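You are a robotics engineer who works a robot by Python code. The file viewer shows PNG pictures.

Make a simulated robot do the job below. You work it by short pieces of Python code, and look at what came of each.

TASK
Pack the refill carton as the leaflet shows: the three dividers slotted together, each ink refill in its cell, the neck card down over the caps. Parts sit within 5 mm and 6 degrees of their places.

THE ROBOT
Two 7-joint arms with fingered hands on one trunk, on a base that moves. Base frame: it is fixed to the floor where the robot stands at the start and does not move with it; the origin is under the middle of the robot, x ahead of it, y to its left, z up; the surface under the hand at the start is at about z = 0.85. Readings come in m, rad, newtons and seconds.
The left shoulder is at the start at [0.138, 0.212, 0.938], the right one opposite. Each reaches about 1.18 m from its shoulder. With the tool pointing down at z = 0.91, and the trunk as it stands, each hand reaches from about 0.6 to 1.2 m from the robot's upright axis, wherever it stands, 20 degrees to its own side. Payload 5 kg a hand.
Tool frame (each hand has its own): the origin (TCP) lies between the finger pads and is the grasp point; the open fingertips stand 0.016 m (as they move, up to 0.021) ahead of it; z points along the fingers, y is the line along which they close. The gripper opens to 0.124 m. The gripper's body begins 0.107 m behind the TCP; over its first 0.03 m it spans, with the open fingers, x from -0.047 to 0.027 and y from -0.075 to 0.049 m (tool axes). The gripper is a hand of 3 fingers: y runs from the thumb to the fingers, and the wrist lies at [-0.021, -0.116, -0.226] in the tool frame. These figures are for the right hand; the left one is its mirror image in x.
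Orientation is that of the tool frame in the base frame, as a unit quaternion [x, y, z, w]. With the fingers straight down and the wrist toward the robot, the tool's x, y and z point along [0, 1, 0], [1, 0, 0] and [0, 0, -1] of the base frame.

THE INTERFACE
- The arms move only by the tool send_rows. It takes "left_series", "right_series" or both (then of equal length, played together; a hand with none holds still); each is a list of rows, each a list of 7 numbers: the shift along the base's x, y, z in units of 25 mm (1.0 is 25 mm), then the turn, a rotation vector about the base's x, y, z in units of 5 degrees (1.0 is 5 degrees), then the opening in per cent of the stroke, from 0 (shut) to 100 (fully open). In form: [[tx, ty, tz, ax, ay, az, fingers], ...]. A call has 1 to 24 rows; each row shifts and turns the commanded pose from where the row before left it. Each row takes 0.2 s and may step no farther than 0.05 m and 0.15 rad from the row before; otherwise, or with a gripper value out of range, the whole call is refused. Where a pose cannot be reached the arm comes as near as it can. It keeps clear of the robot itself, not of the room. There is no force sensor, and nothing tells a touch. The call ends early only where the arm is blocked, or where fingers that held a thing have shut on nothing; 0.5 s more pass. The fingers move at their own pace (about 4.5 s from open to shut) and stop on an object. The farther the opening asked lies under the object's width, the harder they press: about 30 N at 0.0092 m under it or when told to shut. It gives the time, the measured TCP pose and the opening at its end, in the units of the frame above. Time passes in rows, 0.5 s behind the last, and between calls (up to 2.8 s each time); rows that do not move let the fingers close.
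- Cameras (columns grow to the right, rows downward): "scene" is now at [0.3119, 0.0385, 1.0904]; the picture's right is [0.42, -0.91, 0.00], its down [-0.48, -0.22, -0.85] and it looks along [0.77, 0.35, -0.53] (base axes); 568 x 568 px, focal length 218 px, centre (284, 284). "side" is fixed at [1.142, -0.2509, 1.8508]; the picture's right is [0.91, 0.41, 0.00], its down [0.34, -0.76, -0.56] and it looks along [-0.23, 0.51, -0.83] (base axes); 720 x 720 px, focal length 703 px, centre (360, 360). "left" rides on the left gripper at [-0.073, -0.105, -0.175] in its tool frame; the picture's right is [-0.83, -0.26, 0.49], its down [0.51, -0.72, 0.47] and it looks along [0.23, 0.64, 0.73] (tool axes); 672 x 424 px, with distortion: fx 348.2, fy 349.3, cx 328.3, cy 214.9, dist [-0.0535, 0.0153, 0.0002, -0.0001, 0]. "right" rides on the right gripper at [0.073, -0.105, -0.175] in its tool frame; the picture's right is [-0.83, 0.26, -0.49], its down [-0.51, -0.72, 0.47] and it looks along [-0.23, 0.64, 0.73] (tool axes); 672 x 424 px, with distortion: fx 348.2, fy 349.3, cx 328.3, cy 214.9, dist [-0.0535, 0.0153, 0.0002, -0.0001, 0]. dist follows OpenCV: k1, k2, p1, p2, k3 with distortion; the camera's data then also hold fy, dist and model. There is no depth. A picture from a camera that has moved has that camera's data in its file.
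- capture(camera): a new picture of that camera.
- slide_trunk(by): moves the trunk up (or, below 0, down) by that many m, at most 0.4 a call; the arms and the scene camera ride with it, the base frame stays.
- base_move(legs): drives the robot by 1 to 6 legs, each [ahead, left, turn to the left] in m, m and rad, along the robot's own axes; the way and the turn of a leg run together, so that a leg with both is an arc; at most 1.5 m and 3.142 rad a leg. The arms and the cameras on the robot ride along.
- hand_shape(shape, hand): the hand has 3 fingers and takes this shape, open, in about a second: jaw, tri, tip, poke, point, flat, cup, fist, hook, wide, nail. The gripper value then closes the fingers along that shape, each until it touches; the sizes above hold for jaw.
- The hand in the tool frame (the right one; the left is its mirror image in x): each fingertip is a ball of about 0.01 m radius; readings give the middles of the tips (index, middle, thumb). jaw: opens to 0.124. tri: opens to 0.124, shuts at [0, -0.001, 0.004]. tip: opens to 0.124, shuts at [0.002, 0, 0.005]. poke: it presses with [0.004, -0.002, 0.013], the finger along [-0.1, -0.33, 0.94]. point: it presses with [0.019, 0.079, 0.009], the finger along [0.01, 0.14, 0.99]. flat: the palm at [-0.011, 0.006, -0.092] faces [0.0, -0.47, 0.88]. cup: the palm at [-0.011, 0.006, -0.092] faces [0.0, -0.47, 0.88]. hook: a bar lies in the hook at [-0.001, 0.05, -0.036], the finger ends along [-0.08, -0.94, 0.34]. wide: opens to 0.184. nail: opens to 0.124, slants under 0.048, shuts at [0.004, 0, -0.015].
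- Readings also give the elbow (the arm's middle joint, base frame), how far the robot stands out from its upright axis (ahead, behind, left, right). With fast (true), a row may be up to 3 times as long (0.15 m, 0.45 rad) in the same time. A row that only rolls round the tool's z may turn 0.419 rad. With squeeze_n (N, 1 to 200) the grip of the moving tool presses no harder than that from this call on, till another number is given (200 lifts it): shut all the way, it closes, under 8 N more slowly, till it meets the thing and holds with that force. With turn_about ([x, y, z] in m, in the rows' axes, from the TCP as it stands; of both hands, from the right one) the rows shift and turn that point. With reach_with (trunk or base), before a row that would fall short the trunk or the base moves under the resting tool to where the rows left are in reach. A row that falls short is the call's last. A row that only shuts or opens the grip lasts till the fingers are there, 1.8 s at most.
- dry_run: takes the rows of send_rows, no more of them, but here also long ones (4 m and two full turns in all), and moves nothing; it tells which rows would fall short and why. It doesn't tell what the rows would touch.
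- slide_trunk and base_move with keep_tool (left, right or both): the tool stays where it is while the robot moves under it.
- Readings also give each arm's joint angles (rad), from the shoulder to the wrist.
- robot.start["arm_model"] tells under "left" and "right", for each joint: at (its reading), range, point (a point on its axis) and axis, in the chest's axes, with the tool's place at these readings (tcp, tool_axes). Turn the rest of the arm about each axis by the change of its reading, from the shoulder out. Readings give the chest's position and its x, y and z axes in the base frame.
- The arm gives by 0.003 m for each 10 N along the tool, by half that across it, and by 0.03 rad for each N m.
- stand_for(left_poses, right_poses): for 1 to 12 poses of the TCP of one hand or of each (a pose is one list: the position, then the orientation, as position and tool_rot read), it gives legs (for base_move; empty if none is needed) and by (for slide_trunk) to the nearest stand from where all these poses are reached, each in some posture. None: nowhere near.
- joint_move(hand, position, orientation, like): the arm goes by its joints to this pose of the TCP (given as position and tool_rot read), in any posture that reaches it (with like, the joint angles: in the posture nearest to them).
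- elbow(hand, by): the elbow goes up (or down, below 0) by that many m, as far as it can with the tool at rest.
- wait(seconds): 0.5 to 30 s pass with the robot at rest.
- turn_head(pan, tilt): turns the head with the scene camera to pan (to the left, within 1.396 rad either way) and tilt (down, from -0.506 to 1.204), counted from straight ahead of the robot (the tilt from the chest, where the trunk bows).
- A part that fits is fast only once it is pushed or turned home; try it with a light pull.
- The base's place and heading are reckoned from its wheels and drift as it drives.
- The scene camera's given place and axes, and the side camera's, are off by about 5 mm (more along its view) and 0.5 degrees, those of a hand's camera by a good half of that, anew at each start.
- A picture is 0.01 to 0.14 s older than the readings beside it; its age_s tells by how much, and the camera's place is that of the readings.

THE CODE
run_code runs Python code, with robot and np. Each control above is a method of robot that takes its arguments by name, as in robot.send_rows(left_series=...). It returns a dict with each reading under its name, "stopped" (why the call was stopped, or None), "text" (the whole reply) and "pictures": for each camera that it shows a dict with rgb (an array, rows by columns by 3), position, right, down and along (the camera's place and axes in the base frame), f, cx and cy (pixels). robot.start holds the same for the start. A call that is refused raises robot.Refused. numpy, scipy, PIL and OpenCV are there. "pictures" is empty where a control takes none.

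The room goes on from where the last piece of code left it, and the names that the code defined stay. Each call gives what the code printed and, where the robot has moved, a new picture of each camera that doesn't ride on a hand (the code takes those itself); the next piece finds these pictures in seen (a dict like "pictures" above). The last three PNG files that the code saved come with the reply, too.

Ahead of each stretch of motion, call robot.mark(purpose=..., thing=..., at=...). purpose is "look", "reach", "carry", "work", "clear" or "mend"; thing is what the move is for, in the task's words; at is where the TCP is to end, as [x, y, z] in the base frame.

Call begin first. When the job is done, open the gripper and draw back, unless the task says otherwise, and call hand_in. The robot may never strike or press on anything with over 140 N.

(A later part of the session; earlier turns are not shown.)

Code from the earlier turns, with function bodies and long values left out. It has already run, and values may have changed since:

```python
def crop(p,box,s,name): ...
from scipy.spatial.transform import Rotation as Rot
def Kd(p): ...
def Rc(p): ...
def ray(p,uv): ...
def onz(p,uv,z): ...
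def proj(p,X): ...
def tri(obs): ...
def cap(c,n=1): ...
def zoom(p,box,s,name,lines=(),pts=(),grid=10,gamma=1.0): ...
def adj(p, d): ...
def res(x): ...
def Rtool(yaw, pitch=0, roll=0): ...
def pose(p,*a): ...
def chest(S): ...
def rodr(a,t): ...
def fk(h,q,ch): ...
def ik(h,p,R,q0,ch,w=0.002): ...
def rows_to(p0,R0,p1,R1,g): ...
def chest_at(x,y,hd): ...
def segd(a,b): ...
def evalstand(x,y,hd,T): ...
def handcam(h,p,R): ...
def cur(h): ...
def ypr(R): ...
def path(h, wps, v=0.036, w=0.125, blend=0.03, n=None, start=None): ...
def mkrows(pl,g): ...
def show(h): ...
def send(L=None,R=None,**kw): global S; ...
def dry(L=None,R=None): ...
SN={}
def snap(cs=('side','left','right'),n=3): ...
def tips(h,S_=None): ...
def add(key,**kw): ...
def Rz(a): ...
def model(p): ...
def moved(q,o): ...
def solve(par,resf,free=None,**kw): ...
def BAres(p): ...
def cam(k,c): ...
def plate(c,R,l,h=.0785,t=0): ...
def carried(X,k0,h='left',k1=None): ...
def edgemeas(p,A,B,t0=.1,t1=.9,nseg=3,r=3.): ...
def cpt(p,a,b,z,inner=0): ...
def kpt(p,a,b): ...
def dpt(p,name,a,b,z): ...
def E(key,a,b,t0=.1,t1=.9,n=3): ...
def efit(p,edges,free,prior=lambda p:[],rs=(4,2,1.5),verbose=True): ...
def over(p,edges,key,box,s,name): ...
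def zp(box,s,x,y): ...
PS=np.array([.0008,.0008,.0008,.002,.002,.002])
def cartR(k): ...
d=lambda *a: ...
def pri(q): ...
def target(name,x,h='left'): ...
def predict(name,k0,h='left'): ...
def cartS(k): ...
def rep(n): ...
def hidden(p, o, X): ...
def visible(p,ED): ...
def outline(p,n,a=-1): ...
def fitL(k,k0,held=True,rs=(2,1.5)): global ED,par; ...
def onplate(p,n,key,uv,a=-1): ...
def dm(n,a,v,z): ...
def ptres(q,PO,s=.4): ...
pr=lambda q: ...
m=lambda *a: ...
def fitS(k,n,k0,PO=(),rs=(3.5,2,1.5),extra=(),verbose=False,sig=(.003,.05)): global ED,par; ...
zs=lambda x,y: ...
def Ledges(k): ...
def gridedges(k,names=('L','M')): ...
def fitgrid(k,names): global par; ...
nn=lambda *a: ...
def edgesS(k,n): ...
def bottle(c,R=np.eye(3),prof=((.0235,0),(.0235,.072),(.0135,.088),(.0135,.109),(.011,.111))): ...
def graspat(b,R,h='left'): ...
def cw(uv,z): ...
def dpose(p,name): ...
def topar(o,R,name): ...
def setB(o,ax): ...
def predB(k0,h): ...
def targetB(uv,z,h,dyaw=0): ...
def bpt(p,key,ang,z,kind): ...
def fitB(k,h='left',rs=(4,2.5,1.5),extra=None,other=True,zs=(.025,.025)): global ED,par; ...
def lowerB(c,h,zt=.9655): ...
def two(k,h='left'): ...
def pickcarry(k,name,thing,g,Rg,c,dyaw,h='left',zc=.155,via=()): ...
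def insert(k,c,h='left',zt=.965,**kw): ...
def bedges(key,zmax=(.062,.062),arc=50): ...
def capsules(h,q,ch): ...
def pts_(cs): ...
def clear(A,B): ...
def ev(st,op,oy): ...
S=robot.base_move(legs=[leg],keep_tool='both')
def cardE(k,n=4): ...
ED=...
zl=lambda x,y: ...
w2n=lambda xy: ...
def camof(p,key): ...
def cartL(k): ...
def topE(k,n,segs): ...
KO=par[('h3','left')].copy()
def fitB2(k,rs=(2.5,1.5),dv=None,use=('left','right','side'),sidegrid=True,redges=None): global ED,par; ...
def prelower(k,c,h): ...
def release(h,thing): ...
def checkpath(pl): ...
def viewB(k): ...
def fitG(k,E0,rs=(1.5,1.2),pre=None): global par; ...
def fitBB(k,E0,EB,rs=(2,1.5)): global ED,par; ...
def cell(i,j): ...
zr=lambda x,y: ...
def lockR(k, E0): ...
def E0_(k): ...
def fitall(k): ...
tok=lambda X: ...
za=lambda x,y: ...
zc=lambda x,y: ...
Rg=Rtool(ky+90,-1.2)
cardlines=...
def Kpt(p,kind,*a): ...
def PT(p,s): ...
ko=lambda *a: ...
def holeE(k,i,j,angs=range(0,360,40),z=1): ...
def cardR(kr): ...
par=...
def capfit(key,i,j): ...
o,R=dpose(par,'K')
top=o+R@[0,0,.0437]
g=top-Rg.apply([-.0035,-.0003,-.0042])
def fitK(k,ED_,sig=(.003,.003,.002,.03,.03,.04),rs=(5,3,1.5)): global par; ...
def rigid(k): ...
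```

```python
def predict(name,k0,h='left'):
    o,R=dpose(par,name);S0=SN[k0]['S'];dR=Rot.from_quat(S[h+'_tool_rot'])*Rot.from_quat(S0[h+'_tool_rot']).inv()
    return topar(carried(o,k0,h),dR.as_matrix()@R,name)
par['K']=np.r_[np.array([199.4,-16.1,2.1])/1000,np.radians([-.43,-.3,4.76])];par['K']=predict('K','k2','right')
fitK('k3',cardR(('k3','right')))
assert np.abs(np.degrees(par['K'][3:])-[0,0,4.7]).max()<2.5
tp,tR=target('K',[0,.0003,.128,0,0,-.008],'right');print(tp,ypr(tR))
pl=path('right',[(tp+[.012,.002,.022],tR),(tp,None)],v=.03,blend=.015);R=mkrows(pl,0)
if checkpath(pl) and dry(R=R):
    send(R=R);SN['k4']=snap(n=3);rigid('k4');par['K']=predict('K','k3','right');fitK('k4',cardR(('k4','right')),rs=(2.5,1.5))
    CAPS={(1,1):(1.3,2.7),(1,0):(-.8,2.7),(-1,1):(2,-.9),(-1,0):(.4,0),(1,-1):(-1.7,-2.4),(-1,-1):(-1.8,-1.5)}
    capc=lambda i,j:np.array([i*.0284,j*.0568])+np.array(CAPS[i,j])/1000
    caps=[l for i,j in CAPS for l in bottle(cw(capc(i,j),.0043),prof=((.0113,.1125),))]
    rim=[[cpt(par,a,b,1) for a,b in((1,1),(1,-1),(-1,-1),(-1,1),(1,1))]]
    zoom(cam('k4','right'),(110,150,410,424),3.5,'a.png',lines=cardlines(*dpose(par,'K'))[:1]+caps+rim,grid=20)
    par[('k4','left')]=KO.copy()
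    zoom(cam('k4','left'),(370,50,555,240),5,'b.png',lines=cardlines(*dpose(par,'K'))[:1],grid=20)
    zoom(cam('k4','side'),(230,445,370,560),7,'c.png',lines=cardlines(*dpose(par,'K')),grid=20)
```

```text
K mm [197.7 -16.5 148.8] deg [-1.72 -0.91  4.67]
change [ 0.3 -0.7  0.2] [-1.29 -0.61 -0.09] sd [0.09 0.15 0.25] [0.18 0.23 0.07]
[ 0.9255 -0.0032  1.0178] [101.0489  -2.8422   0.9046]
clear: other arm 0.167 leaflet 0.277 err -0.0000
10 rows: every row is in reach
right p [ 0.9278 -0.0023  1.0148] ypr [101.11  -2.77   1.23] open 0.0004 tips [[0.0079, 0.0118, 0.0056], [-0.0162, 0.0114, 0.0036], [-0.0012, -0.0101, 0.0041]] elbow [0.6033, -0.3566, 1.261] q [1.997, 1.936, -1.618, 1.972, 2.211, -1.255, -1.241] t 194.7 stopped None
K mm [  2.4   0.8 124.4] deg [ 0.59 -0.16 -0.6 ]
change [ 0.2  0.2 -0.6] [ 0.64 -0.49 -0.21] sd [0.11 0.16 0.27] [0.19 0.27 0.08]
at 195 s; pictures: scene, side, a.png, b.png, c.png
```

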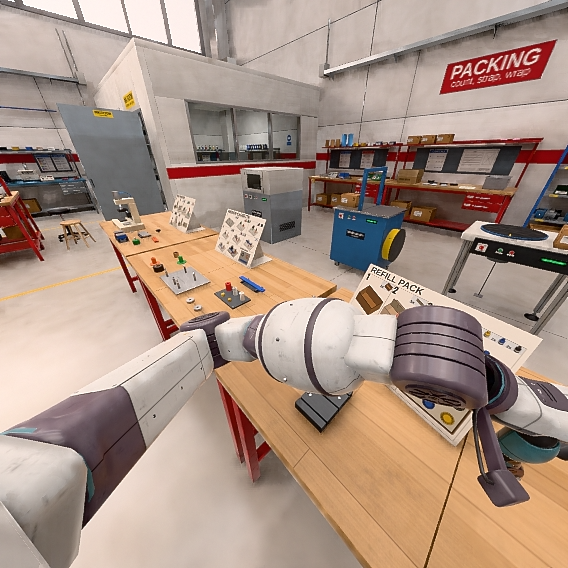

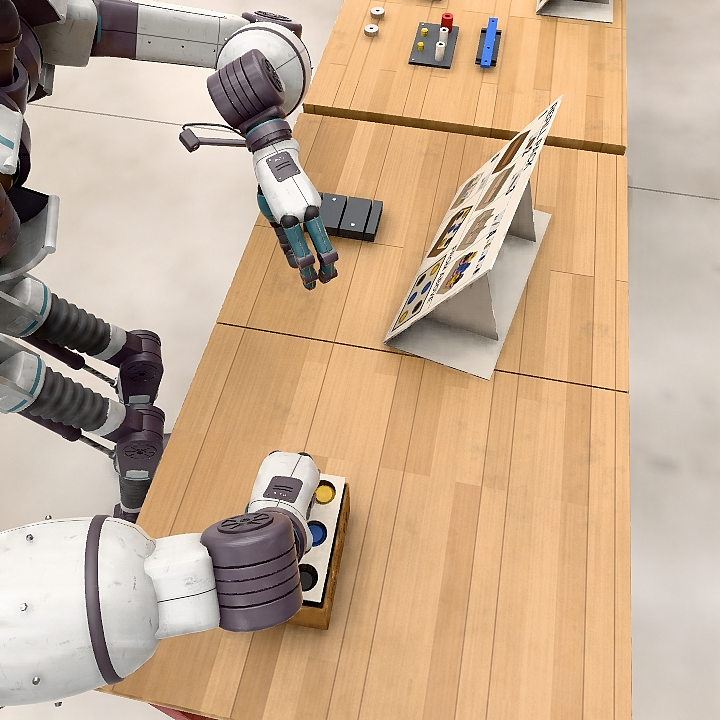

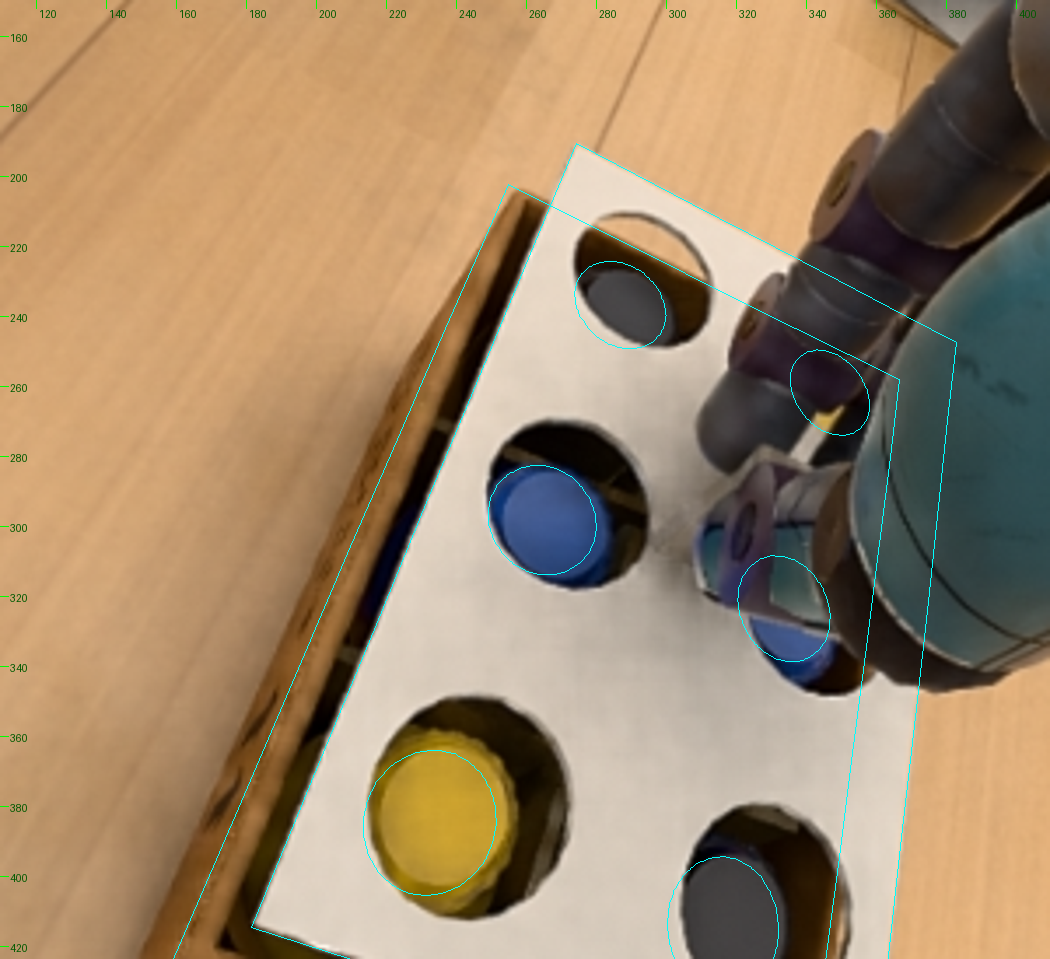

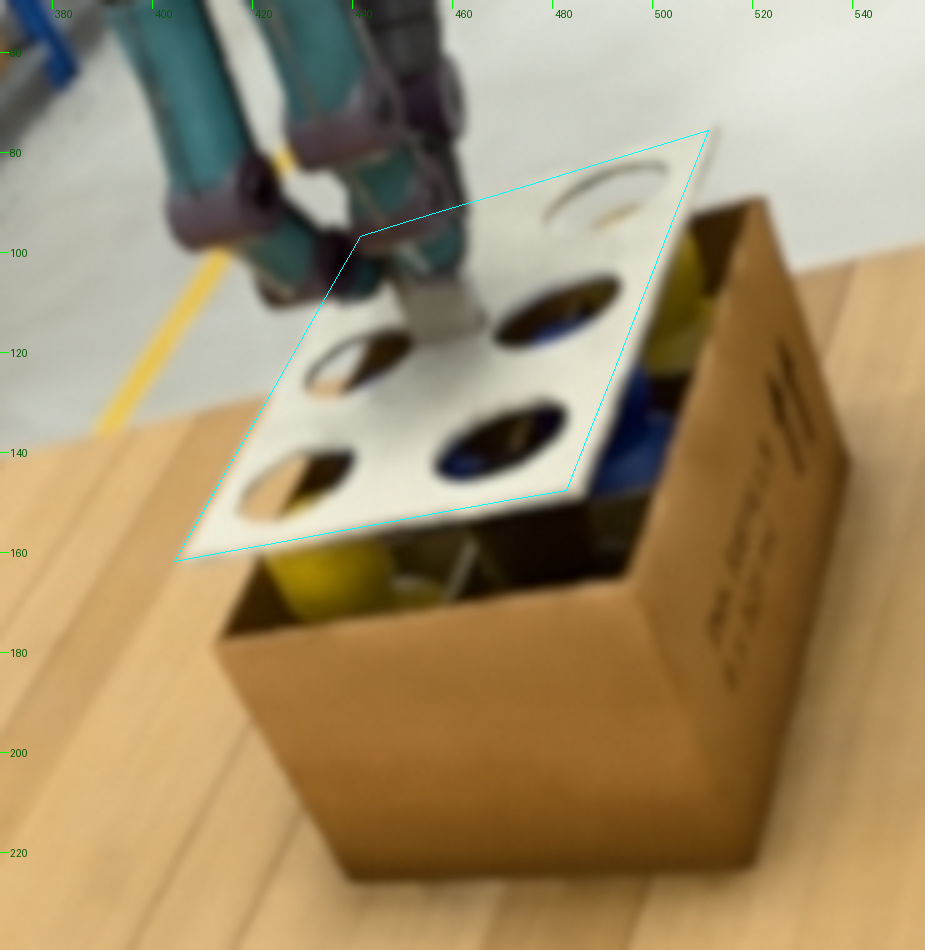

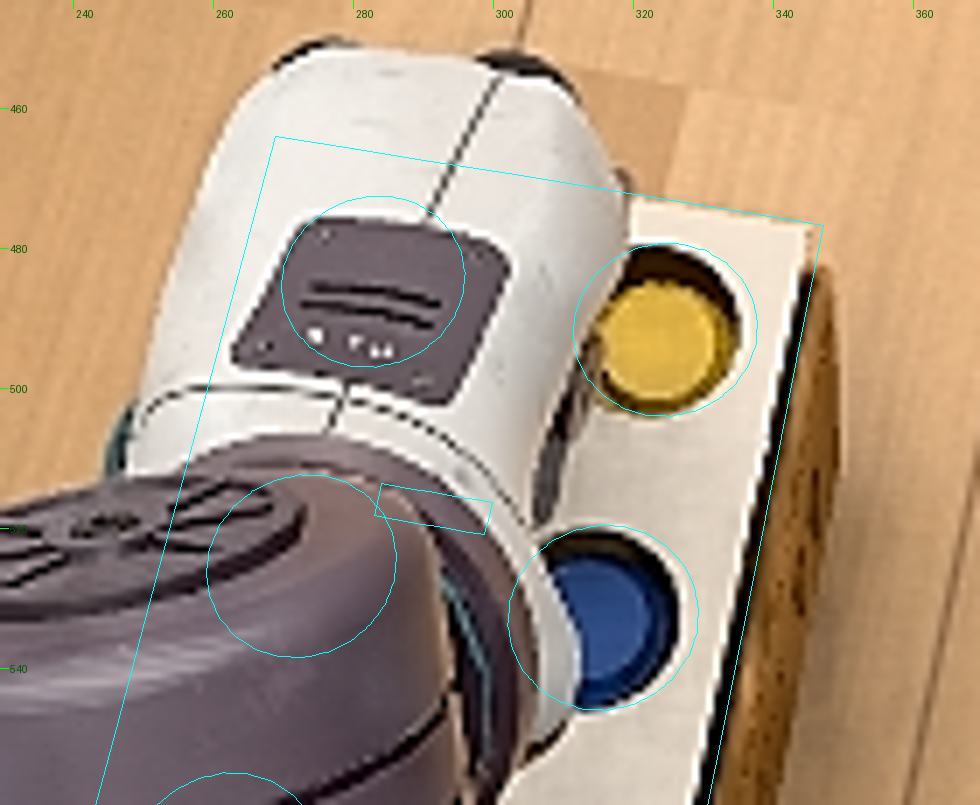

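```python
def cardAll(k):
    kl,kr,ks=[(k,c_) for c_ in ('left','right','side')]
    return cardR(kr)+[E(kr,('c',-1,1,1,1),('c',-1,-1,1,1),.05,.95,4)]+cartL(kl)[:6]+[E(kl,ko(-1,1,0),ko(1,1,0),.05,.7),E(kl,ko(-1,1,0),ko(-1,-1,0),.05,.6),E(kl,ko(1,1,1),ko(1,-1,1),.05,.4),E(ks,ko(1,1,1),ko(1,-1,1),.05,.95,4),E(ks,ko(1,1,1),ko(-1,1,1),.04,.27,2),E(ks,ko(1,-1,1),ko(-1,-1,1),.04,.2,1),E(ks,('c',1,-1,0),('c',1,1,0)),E(ks,('c',1,-1,0),('c',-1,-1,0),.05,.3,1)]+holeE(ks,1,1,(-90,-45,0,45,90))+holeE(ks,1,0,(-90,-45,0,45,90))+holeE(ks,1,-1,(-45,0,45))
def fitK3(k,du=(0,0),rs=(2,1.5,1.2)):
    global par,ED
    kl,kr=(k,'left'),(k,'right');p=dict(par);p[kl]=KO.copy();sh=Rz(p['cart'][2])@np.r_[du,0]
    p['K']=p['K']+np.r_[du,0,0,0,0];p[kr]=p[kr]+np.r_[Rc(camof(p,kr)).T@sh,0,0,0];K0=p['K'].copy();c1=p['cart'].copy()
    ED=visible(p,cardAll(k))
    par,sd=efit(p,ED,['K',kl,kr,'cart'],lambda q:np.r_[q[kl]/PS,q[kr]/PS/2.5,(q['K']-K0)/[.003,.003,.003,.03,.03,.03],(q['cart']-c1)/[.001,.001,.01,5e-5,5e-5,5e-5]],rs=rs,verbose=False)
    rep('K');print('sd',(sd['K'][:3]*1000).round(2),np.degrees(sd['K'][3:]).round(2),par[kr],par['cart'][:2],np.degrees(par['cart'][2]))
fitK3('k4',(-.0028,-.0003))
print({(i,j):(capfit(('k4','right'),i,j)*1000).round(1) for i,j in ((-1,1),(-1,0),(-1,-1),(1,-1))})
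caps=[l for i,j in CAPS for l in bottle(cw(capc(i,j),.0043),prof=((.0113,.1125),))]
zoom(cam('k4','right'),(160,180,400,424),4,'a.png',lines=cardlines(*dpose(par,'K'))[:1]+caps+rim,grid=20,gamma=.7)
```

```text
K mm [  0.1   0.5 124.6] deg [ 0.47 -0.6  -0.63]
sd [0.14 0.33 0.38] [0.22 0.22 0.13] [-0.0031 -0.0014 -0.0014 -0.0031  0.0026 -0.0015] [ 0.9287 -0.002 ] 15.33315837563366
{(-1, 1): array([ 2.5, -2. ]), (-1, 0): array([1.9, 1.6]), (-1, -1): array([-1.4,  1. ]), (1, -1): array([1.3, 4.3])}
at 195 s; pictures: a.png
```

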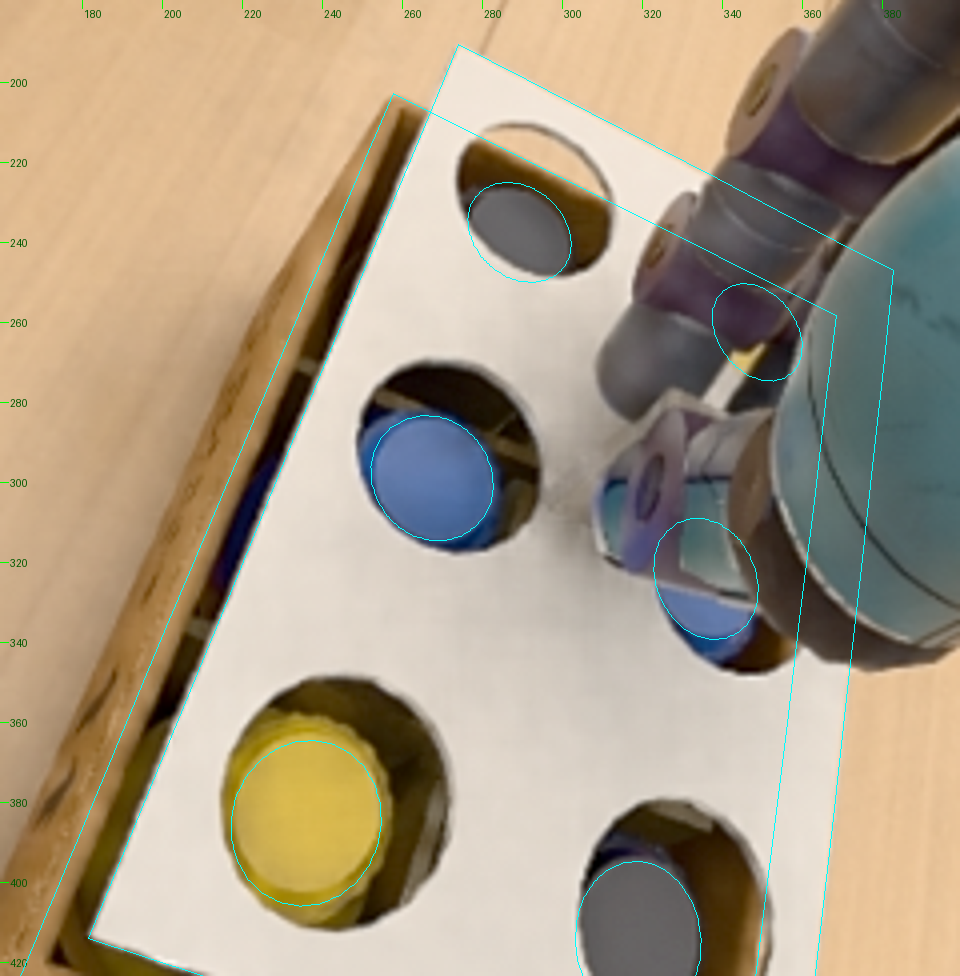

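```python
a=target('K',[0,.0006,.121,0,0,-.009],'right');b=target('K',[0,.0004,.104,0,0,-.007],'right')
send(R=mkrows(path('right',[a,b],v=.004,blend=.001),0))
SN['k5']=snap(n=3);rigid('k5');par[('k5','right')]=par[('k4','right')].copy();par['K']=predict('K','k4','right');fitK('k5',cardR(('k5','right'))[:4],rs=(3,1.5))
fitK3('k5',rs=(3,2,1.2))
def viewK(k):
    zoom(cam(k,'right'),(160,180,400,424),3.5,'a.png',lines=cardlines(*dpose(par,'K'))[:1]+rim,grid=20)
    zoom(cam(k,'left'),(385,60,555,240),5,'b.png',lines=cardlines(*dpose(par,'K'))[:1],grid=20)
    zoom(cam(k,'side'),(280,460,370,640),5,'c.png',lines=cardlines(*dpose(par,'K'))[:1],grid=20)
viewK('k5')
```

```text
right p [ 0.9267 -0.0022  0.9959] ypr [101.1   -2.56   1.48] open 0.0001 tips [[0.0079, 0.0118, 0.0056], [-0.0162, 0.0114, 0.0036], [-0.0012, -0.0101, 0.0041]] elbow [0.6057, -0.3573, 1.2573] q [2.011, 1.929, -1.672, 1.965, 2.194, -1.234, -1.257] t 196.5 stopped None
K mm [ -1.2   2.3 106.6] deg [ 0.7  -0.27 -0.16]
change [-0.1  1.5  0.9] [0.42 0.06 0.47] sd [0.28 2.07 1.11] [1.28 0.85 0.22]
K mm [ -1.6   0.8 105.8] deg [ 1.65 -0.39 -0.37]
sd [0.15 0.34 0.41] [0.24 0.25 0.14] [-0.0019 -0.0003 -0.0019 -0.003  -0.      0.0031] [ 0.9302 -0.0018] 15.305877777233146
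at 197 s; pictures: scene, side, a.png, b.png, c.png
```

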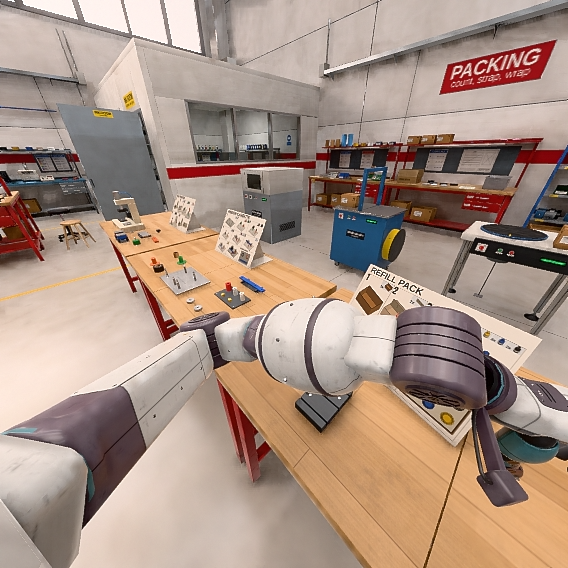

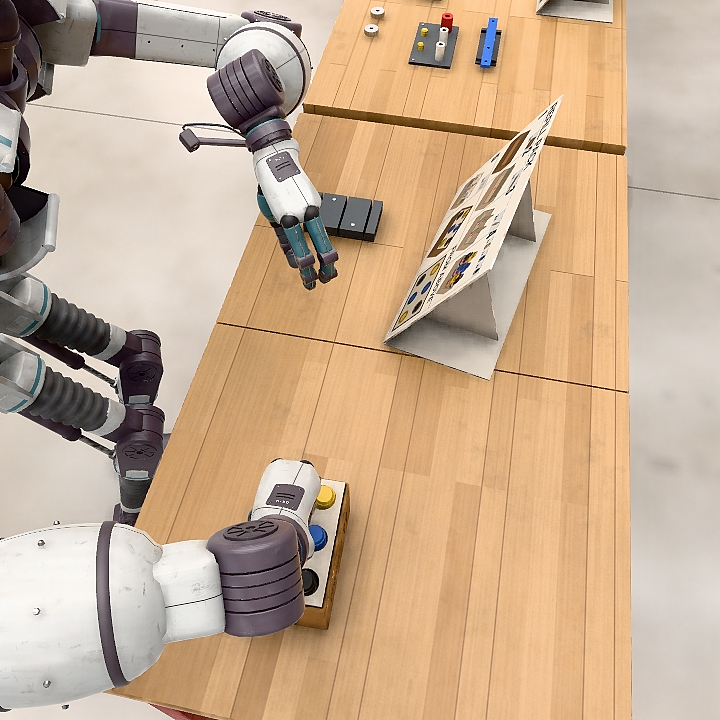

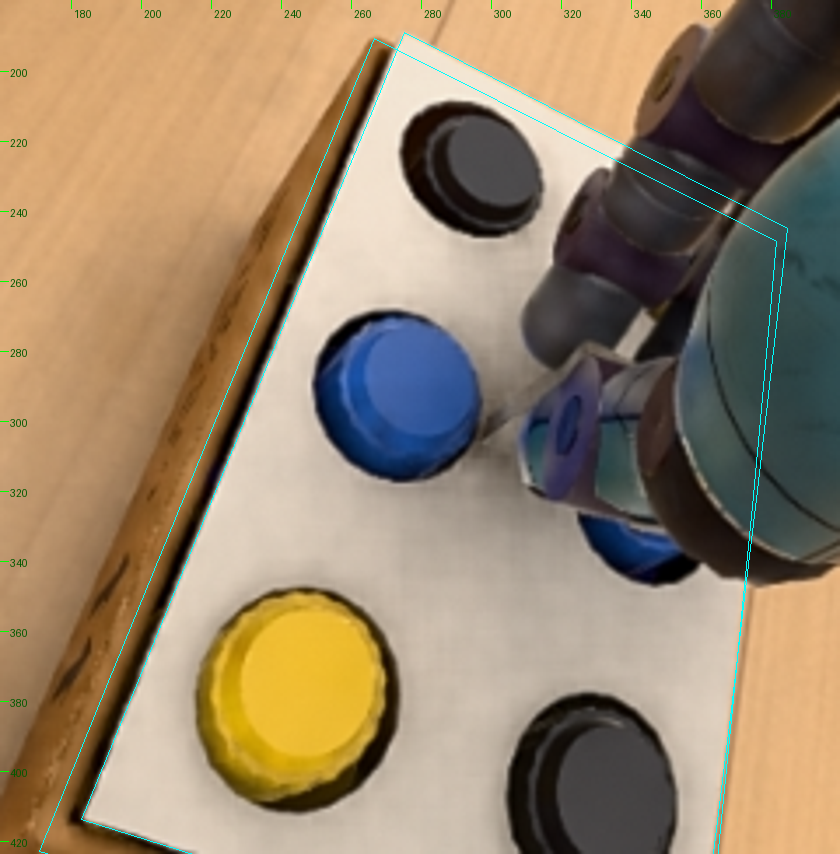

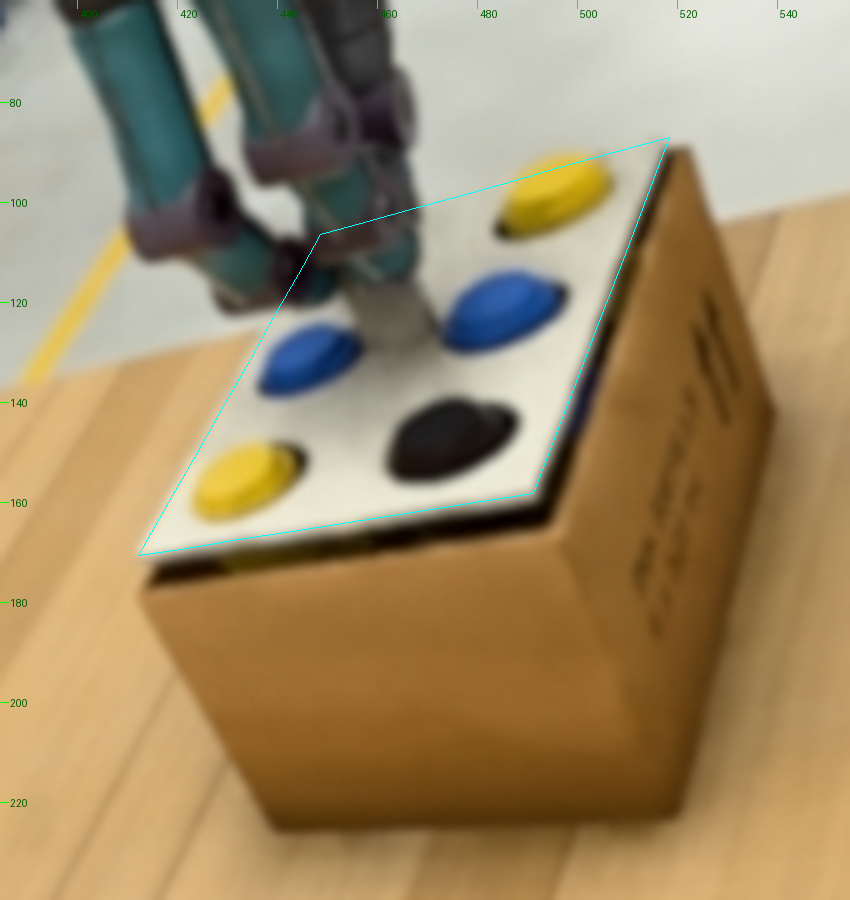

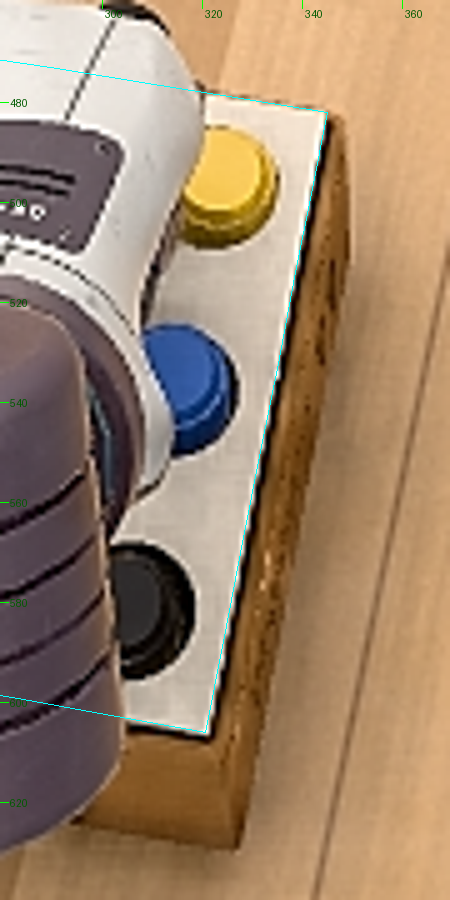

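```python
o,R=dpose(par,'K');par['cart'][:3]=[.9286,-.0016,np.radians(15.35)];par['K']=topar(o,R,'K');rep('K')
fitK3('k5',rs=(1.3,1.2))
assert np.abs(par['K'][:2]).max()<.002
a=target('K',[0,0,.103,.012,0,-.003],'right');b=target('K',[0,0,.0865,.012,0,-.003],'right')
send(R=mkrows(path('right',[a,b],v=.0035,blend=.001),0))
SN['k6']=snap(n=3);rigid('k6');par[('k6','right')]=par[('k5','right')].copy();par[('k6','left')]=KO.copy();par['K']=predict('K','k5','right');rep('K')
viewK('k6')
```

```text
K mm [ -0.1   0.2 105.8] deg [ 1.65 -0.39 -0.41]
K mm [  0.1   0.5 105.6] deg [ 1.47 -0.58 -0.2 ]
sd [0.12 0.32 0.38] [0.23 0.23 0.12] [-0.0025  0.0001 -0.0015 -0.0032  0.0017 -0.0027] [ 0.9288 -0.0019] 15.34412683596229
right p [ 0.9259 -0.002   0.981 ] ypr [101.33  -1.7    2.02] open 0.0017 tips [[0.0087, 0.0095, 0.005], [-0.0153, 0.0119, 0.0039], [0.0005, -0.009, 0.0035]] elbow [0.613, -0.3536, 1.2633] q [1.99, 1.916, -1.689, 1.96, 2.185, -1.213, -1.265] t 198.4 stopped None
K mm [-1.   0.3 90.6] deg [0.64 0.02 0.05]
at 199 s; pictures: scene, side, a.png, b.png, c.png
```

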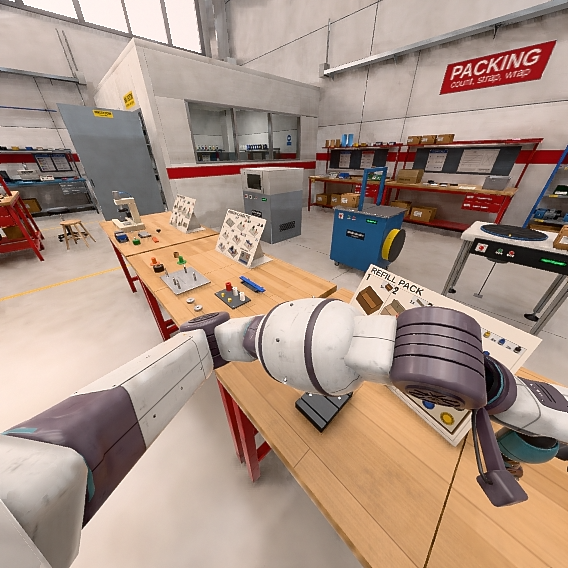

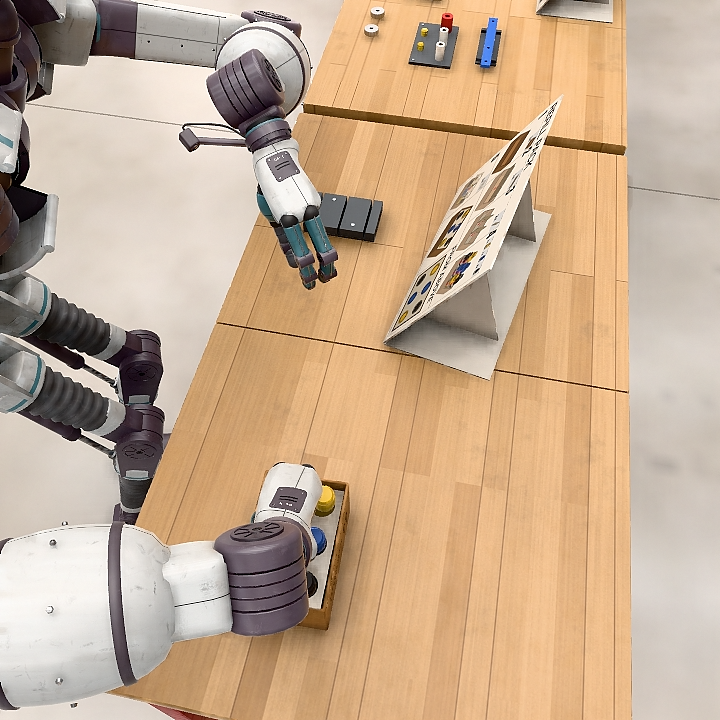

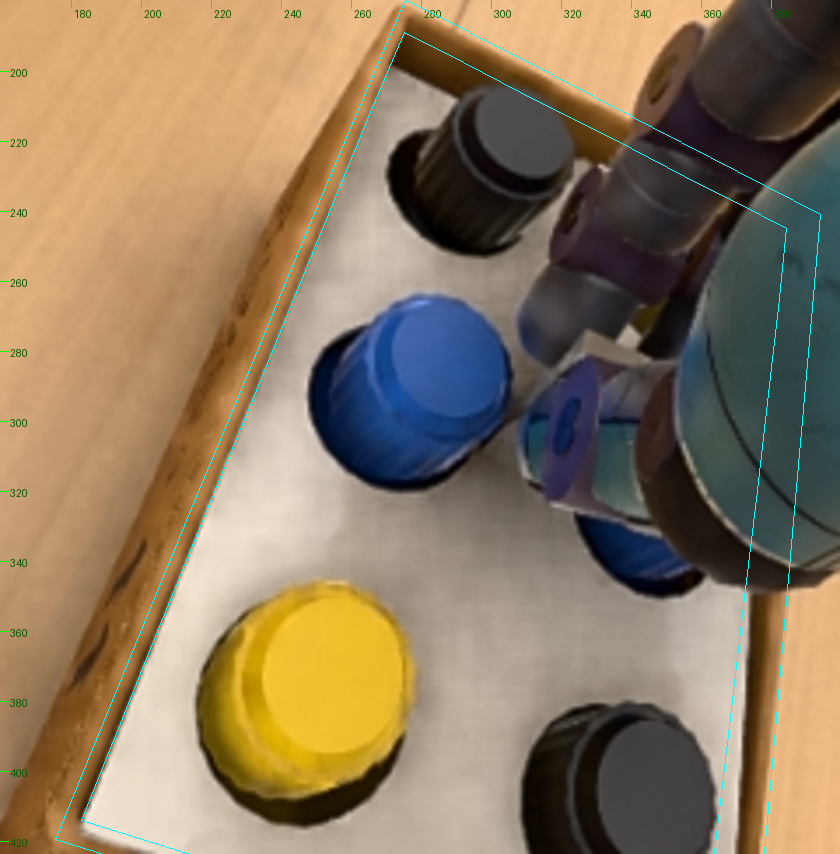

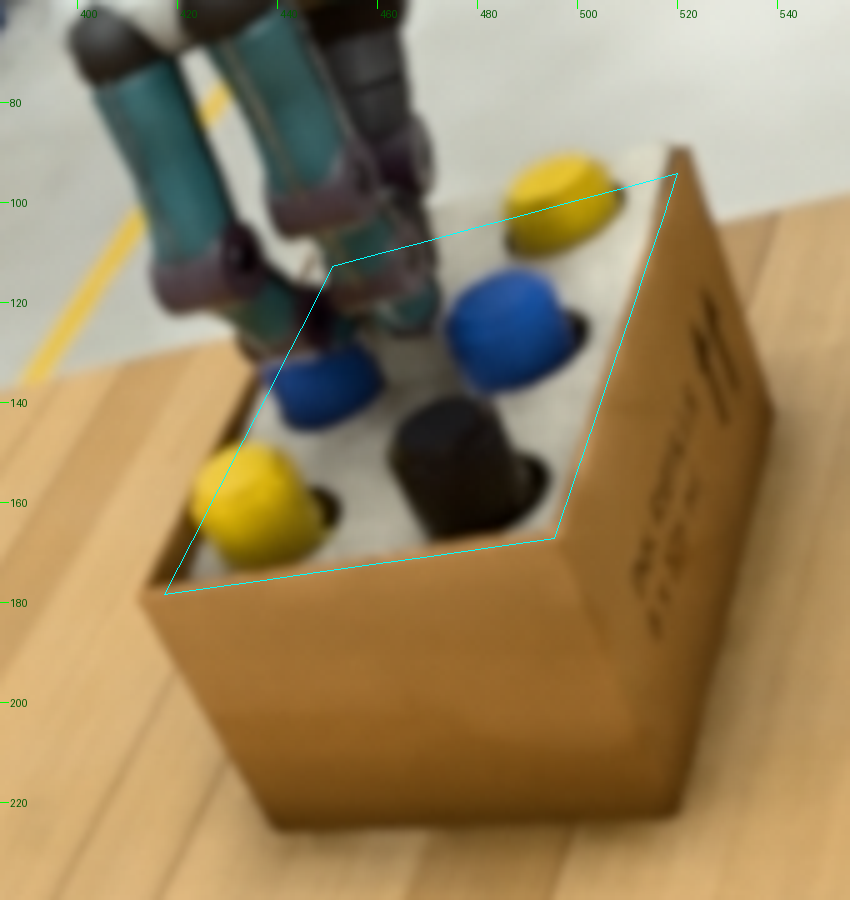

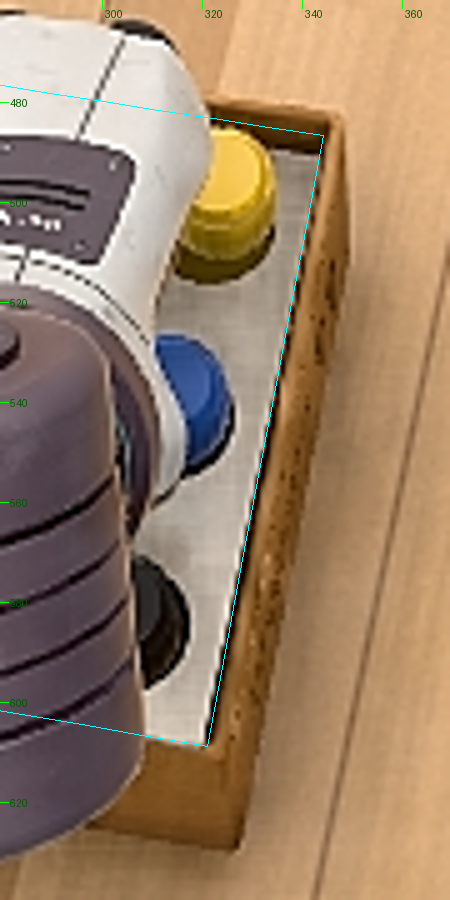

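```python
kl,kr,ks=[('k6',c_) for c_ in ('left','right','side')]
PO=[(kr,ko(-1,-1,1),zp((160,180),3.5,81,826)),(kr,ko(-1,1,1),zp((160,180),3.5,391,66)),(kl,ko(-1,-1,1),zp((385,60),5,671,143)),(ks,ko(1,-1,1),zp((280,460),5,204,745)),(ks,ko(1,1,1),zp((280,460),5,319,154)),(kr,('c',-1,1,1),zp((160,180),3.5,402,4))]
par,sd,s=solve(par,lambda q:np.r_[ptres(q,PO),q[kr]/PS/2.5],['K',kr]);rep('K');print(s.cost,sd['K'])
for a in(-1,1):
    for b in (-1,1): print(a,b,(Rz(-par['cart'][2])@(PT(par,ko(a,b,0))-cw([0,0],0))*1000).round(1))
zoom(cam('k6','right'),(160,385,230,424),10,'a.png',gamma=.7)
zoom(cam('k6','side'),(295,590,335,635),14,'c.png',gamma=.7)
```

```text
K mm [-0.8 -2.9 92.9] deg [-4.87 -1.55 -0.14]
5.137564251353508 [0.0003 0.0006 0.0009 0.0061 0.0153 0.0028]
-1 -1 [-55.2 -85.2  98.5]
-1 1 [-54.6  79.5  84.5]
1 -1 [ 53.  -85.3 101.4]
1 1 [53.6 79.4 87.4]
at 199 s; pictures: a.png, c.png
```

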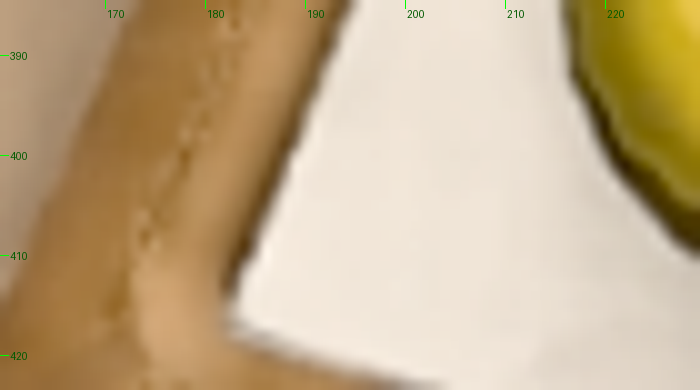

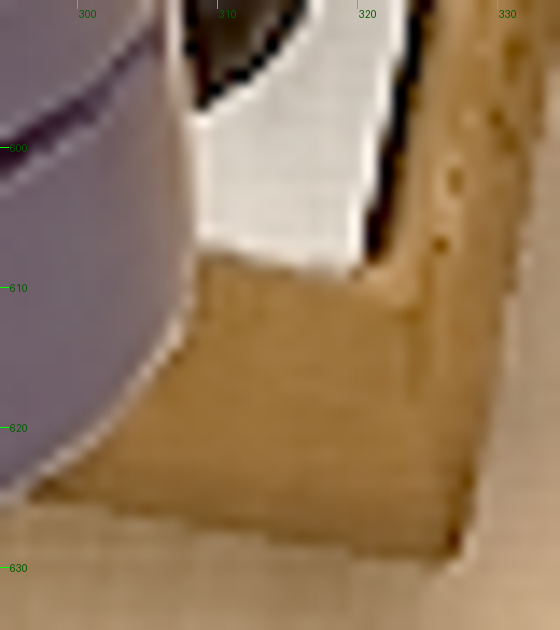

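```python
robot.mark(purpose='mend',thing='neck card',at=cw([0,0],.128).tolist())
B=Rz(par['cart'][2])
send(R=[list(np.r_[B@np.array(x)/.025,0,0,0,0]) for x in ([0,.0005,.0025],[.0004,.0013,.0005],[.0003,.001,0])])
SN['k7']=snap(n=3);rigid('k7');par[('k7','right')]=par[('k6','right')].copy();par[('k7','left')]=KO.copy();par['K']=predict('K','k6','right');rep('K')
viewK('k7')
zoom(cam('k7','side'),(295,470,360,640),6,'c.png',gamma=.7)
```

```text
right p [ 0.926  -0.0001  0.9821] ypr [101.22  -1.59   2.15] open 0.0019 tips [[0.0089, 0.011, 0.0047], [-0.0153, 0.0119, 0.0039], [-0.0005, -0.0103, 0.0032]] elbow [0.6138, -0.354, 1.2593] q [1.988, 1.913, -1.686, 1.962, 2.183, -1.213, -1.258] t 199.3 stopped None
K mm [-0.3 -1.2 94. ] deg [-4.96 -1.41 -0.24]
at 199 s; pictures: scene, side, a.png, b.png, c.png
```

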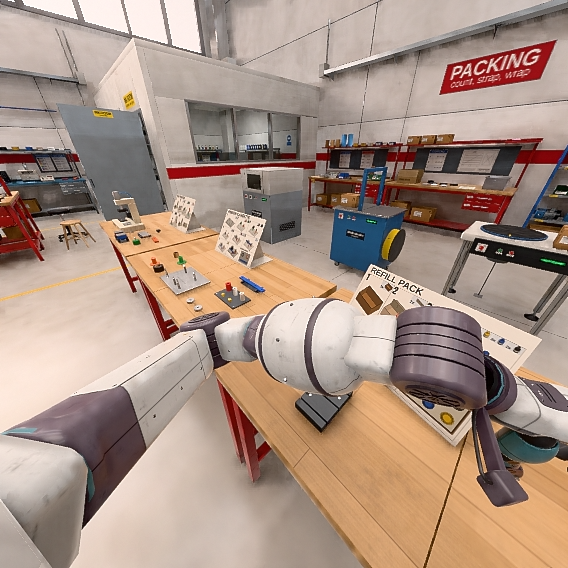

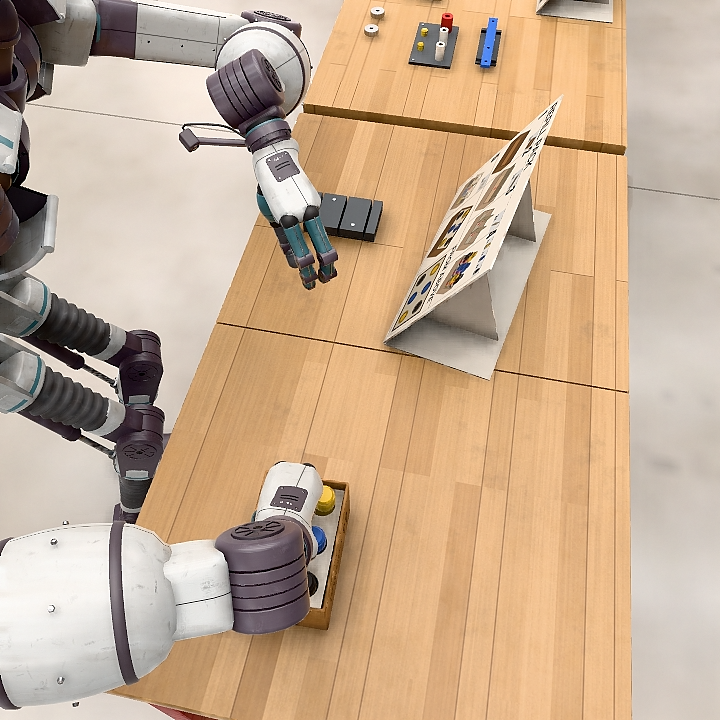

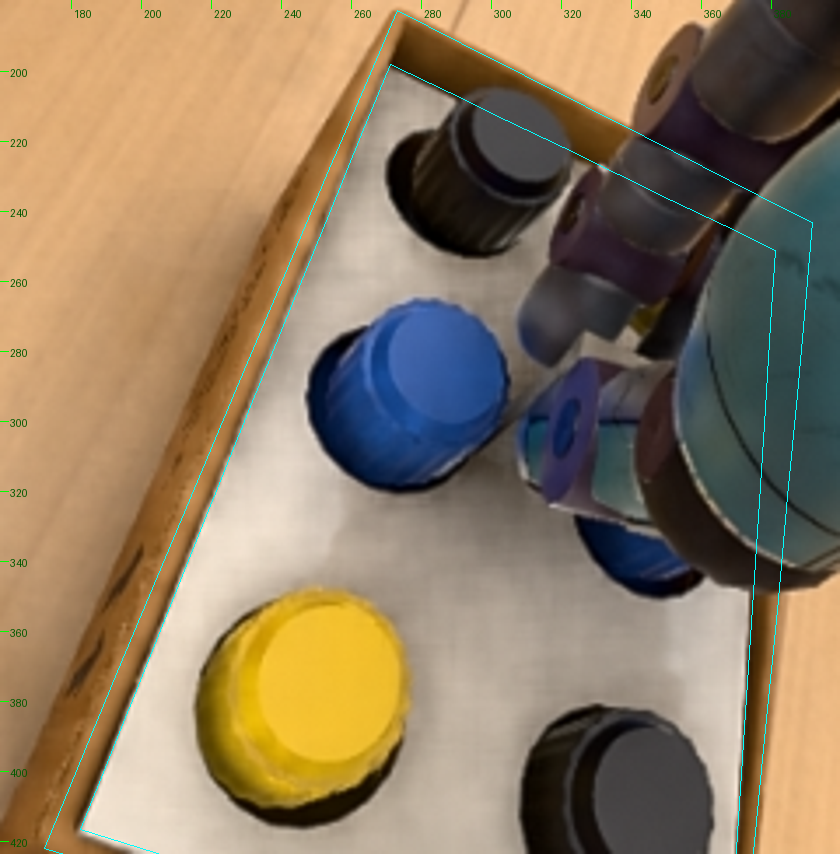

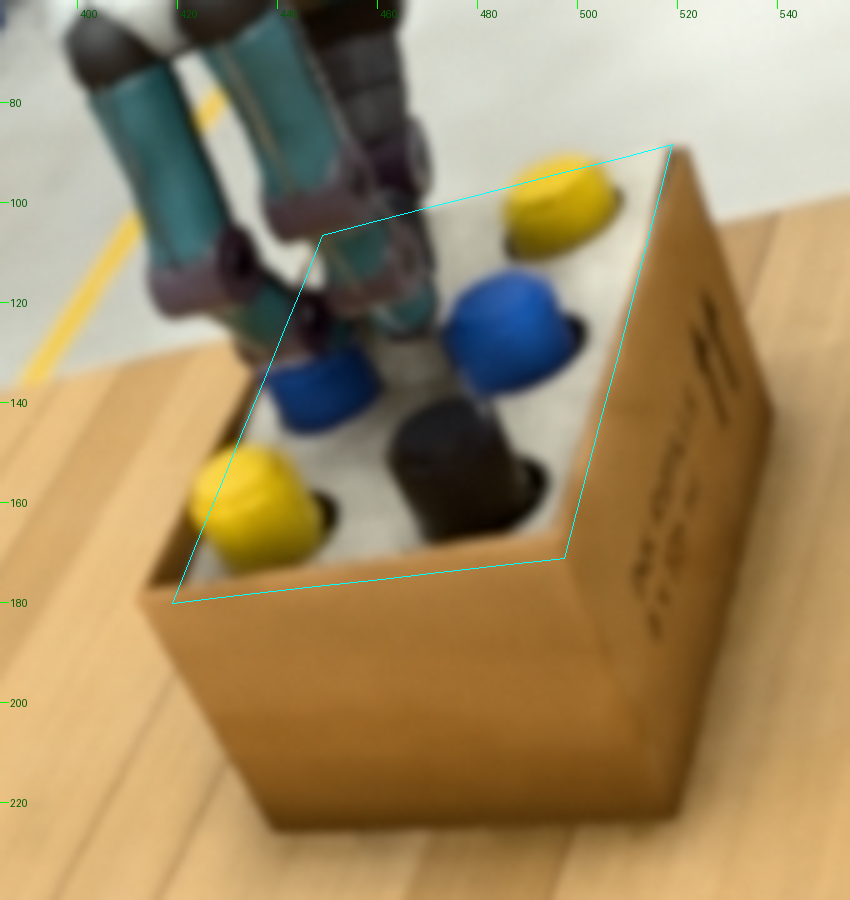

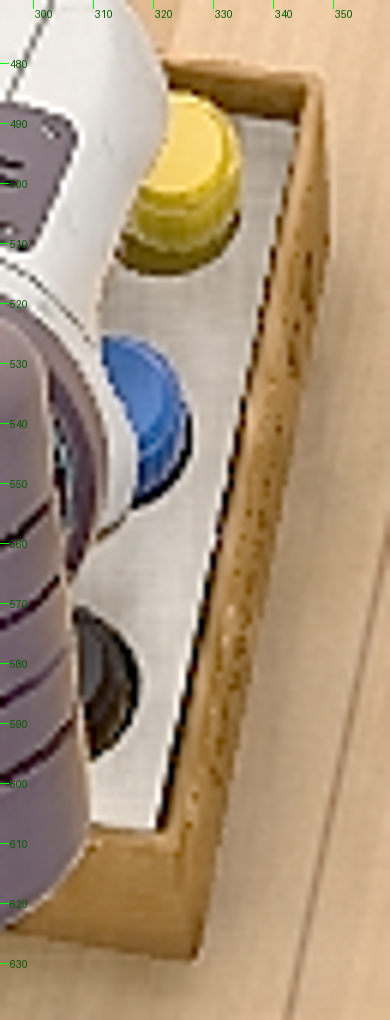

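```python
par['K'][1]=-.0015;par['K'][2]=.0935
a=target('K',np.r_[0,.0003,.0935,par['K'][3],-.015,0],'right');b=target('K',[0,.0005,.0895,np.radians(-2),-.008,0],'right')
p0,R0=cur('right')
send(R=[rows_to(p0,R0,*a,0),[0]*7]+mkrows(path('right',[b],n=4,start=a),0))
SN['k8']=snap(n=3);rigid('k8');par[('k8','right')]=par[('k7','right')].copy();par[('k8','left')]=KO.copy();par['K']=predict('K','k7','right');rep('K')
viewK('k8')
zoom(cam('k8','side'),(295,470,360,640),6,'c.png',gamma=.7)
```

```text
right p [0.9285 0.0006 0.9763] ypr [101.7   -4.59   3.22] open 0.0018 tips [[0.0089, 0.011, 0.0047], [-0.0153, 0.0119, 0.0039], [-0.0005, -0.0103, 0.0032]] elbow [0.6135, -0.3517, 1.2596] q [1.991, 1.908, -1.712, 1.929, 2.243, -1.216, -1.312] t 200.9 stopped None
K mm [ 1.7  0.6 87.5] deg [-1.89 -0.57  0.3 ]
at 201 s; pictures: scene, side, a.png, b.png, c.png
```

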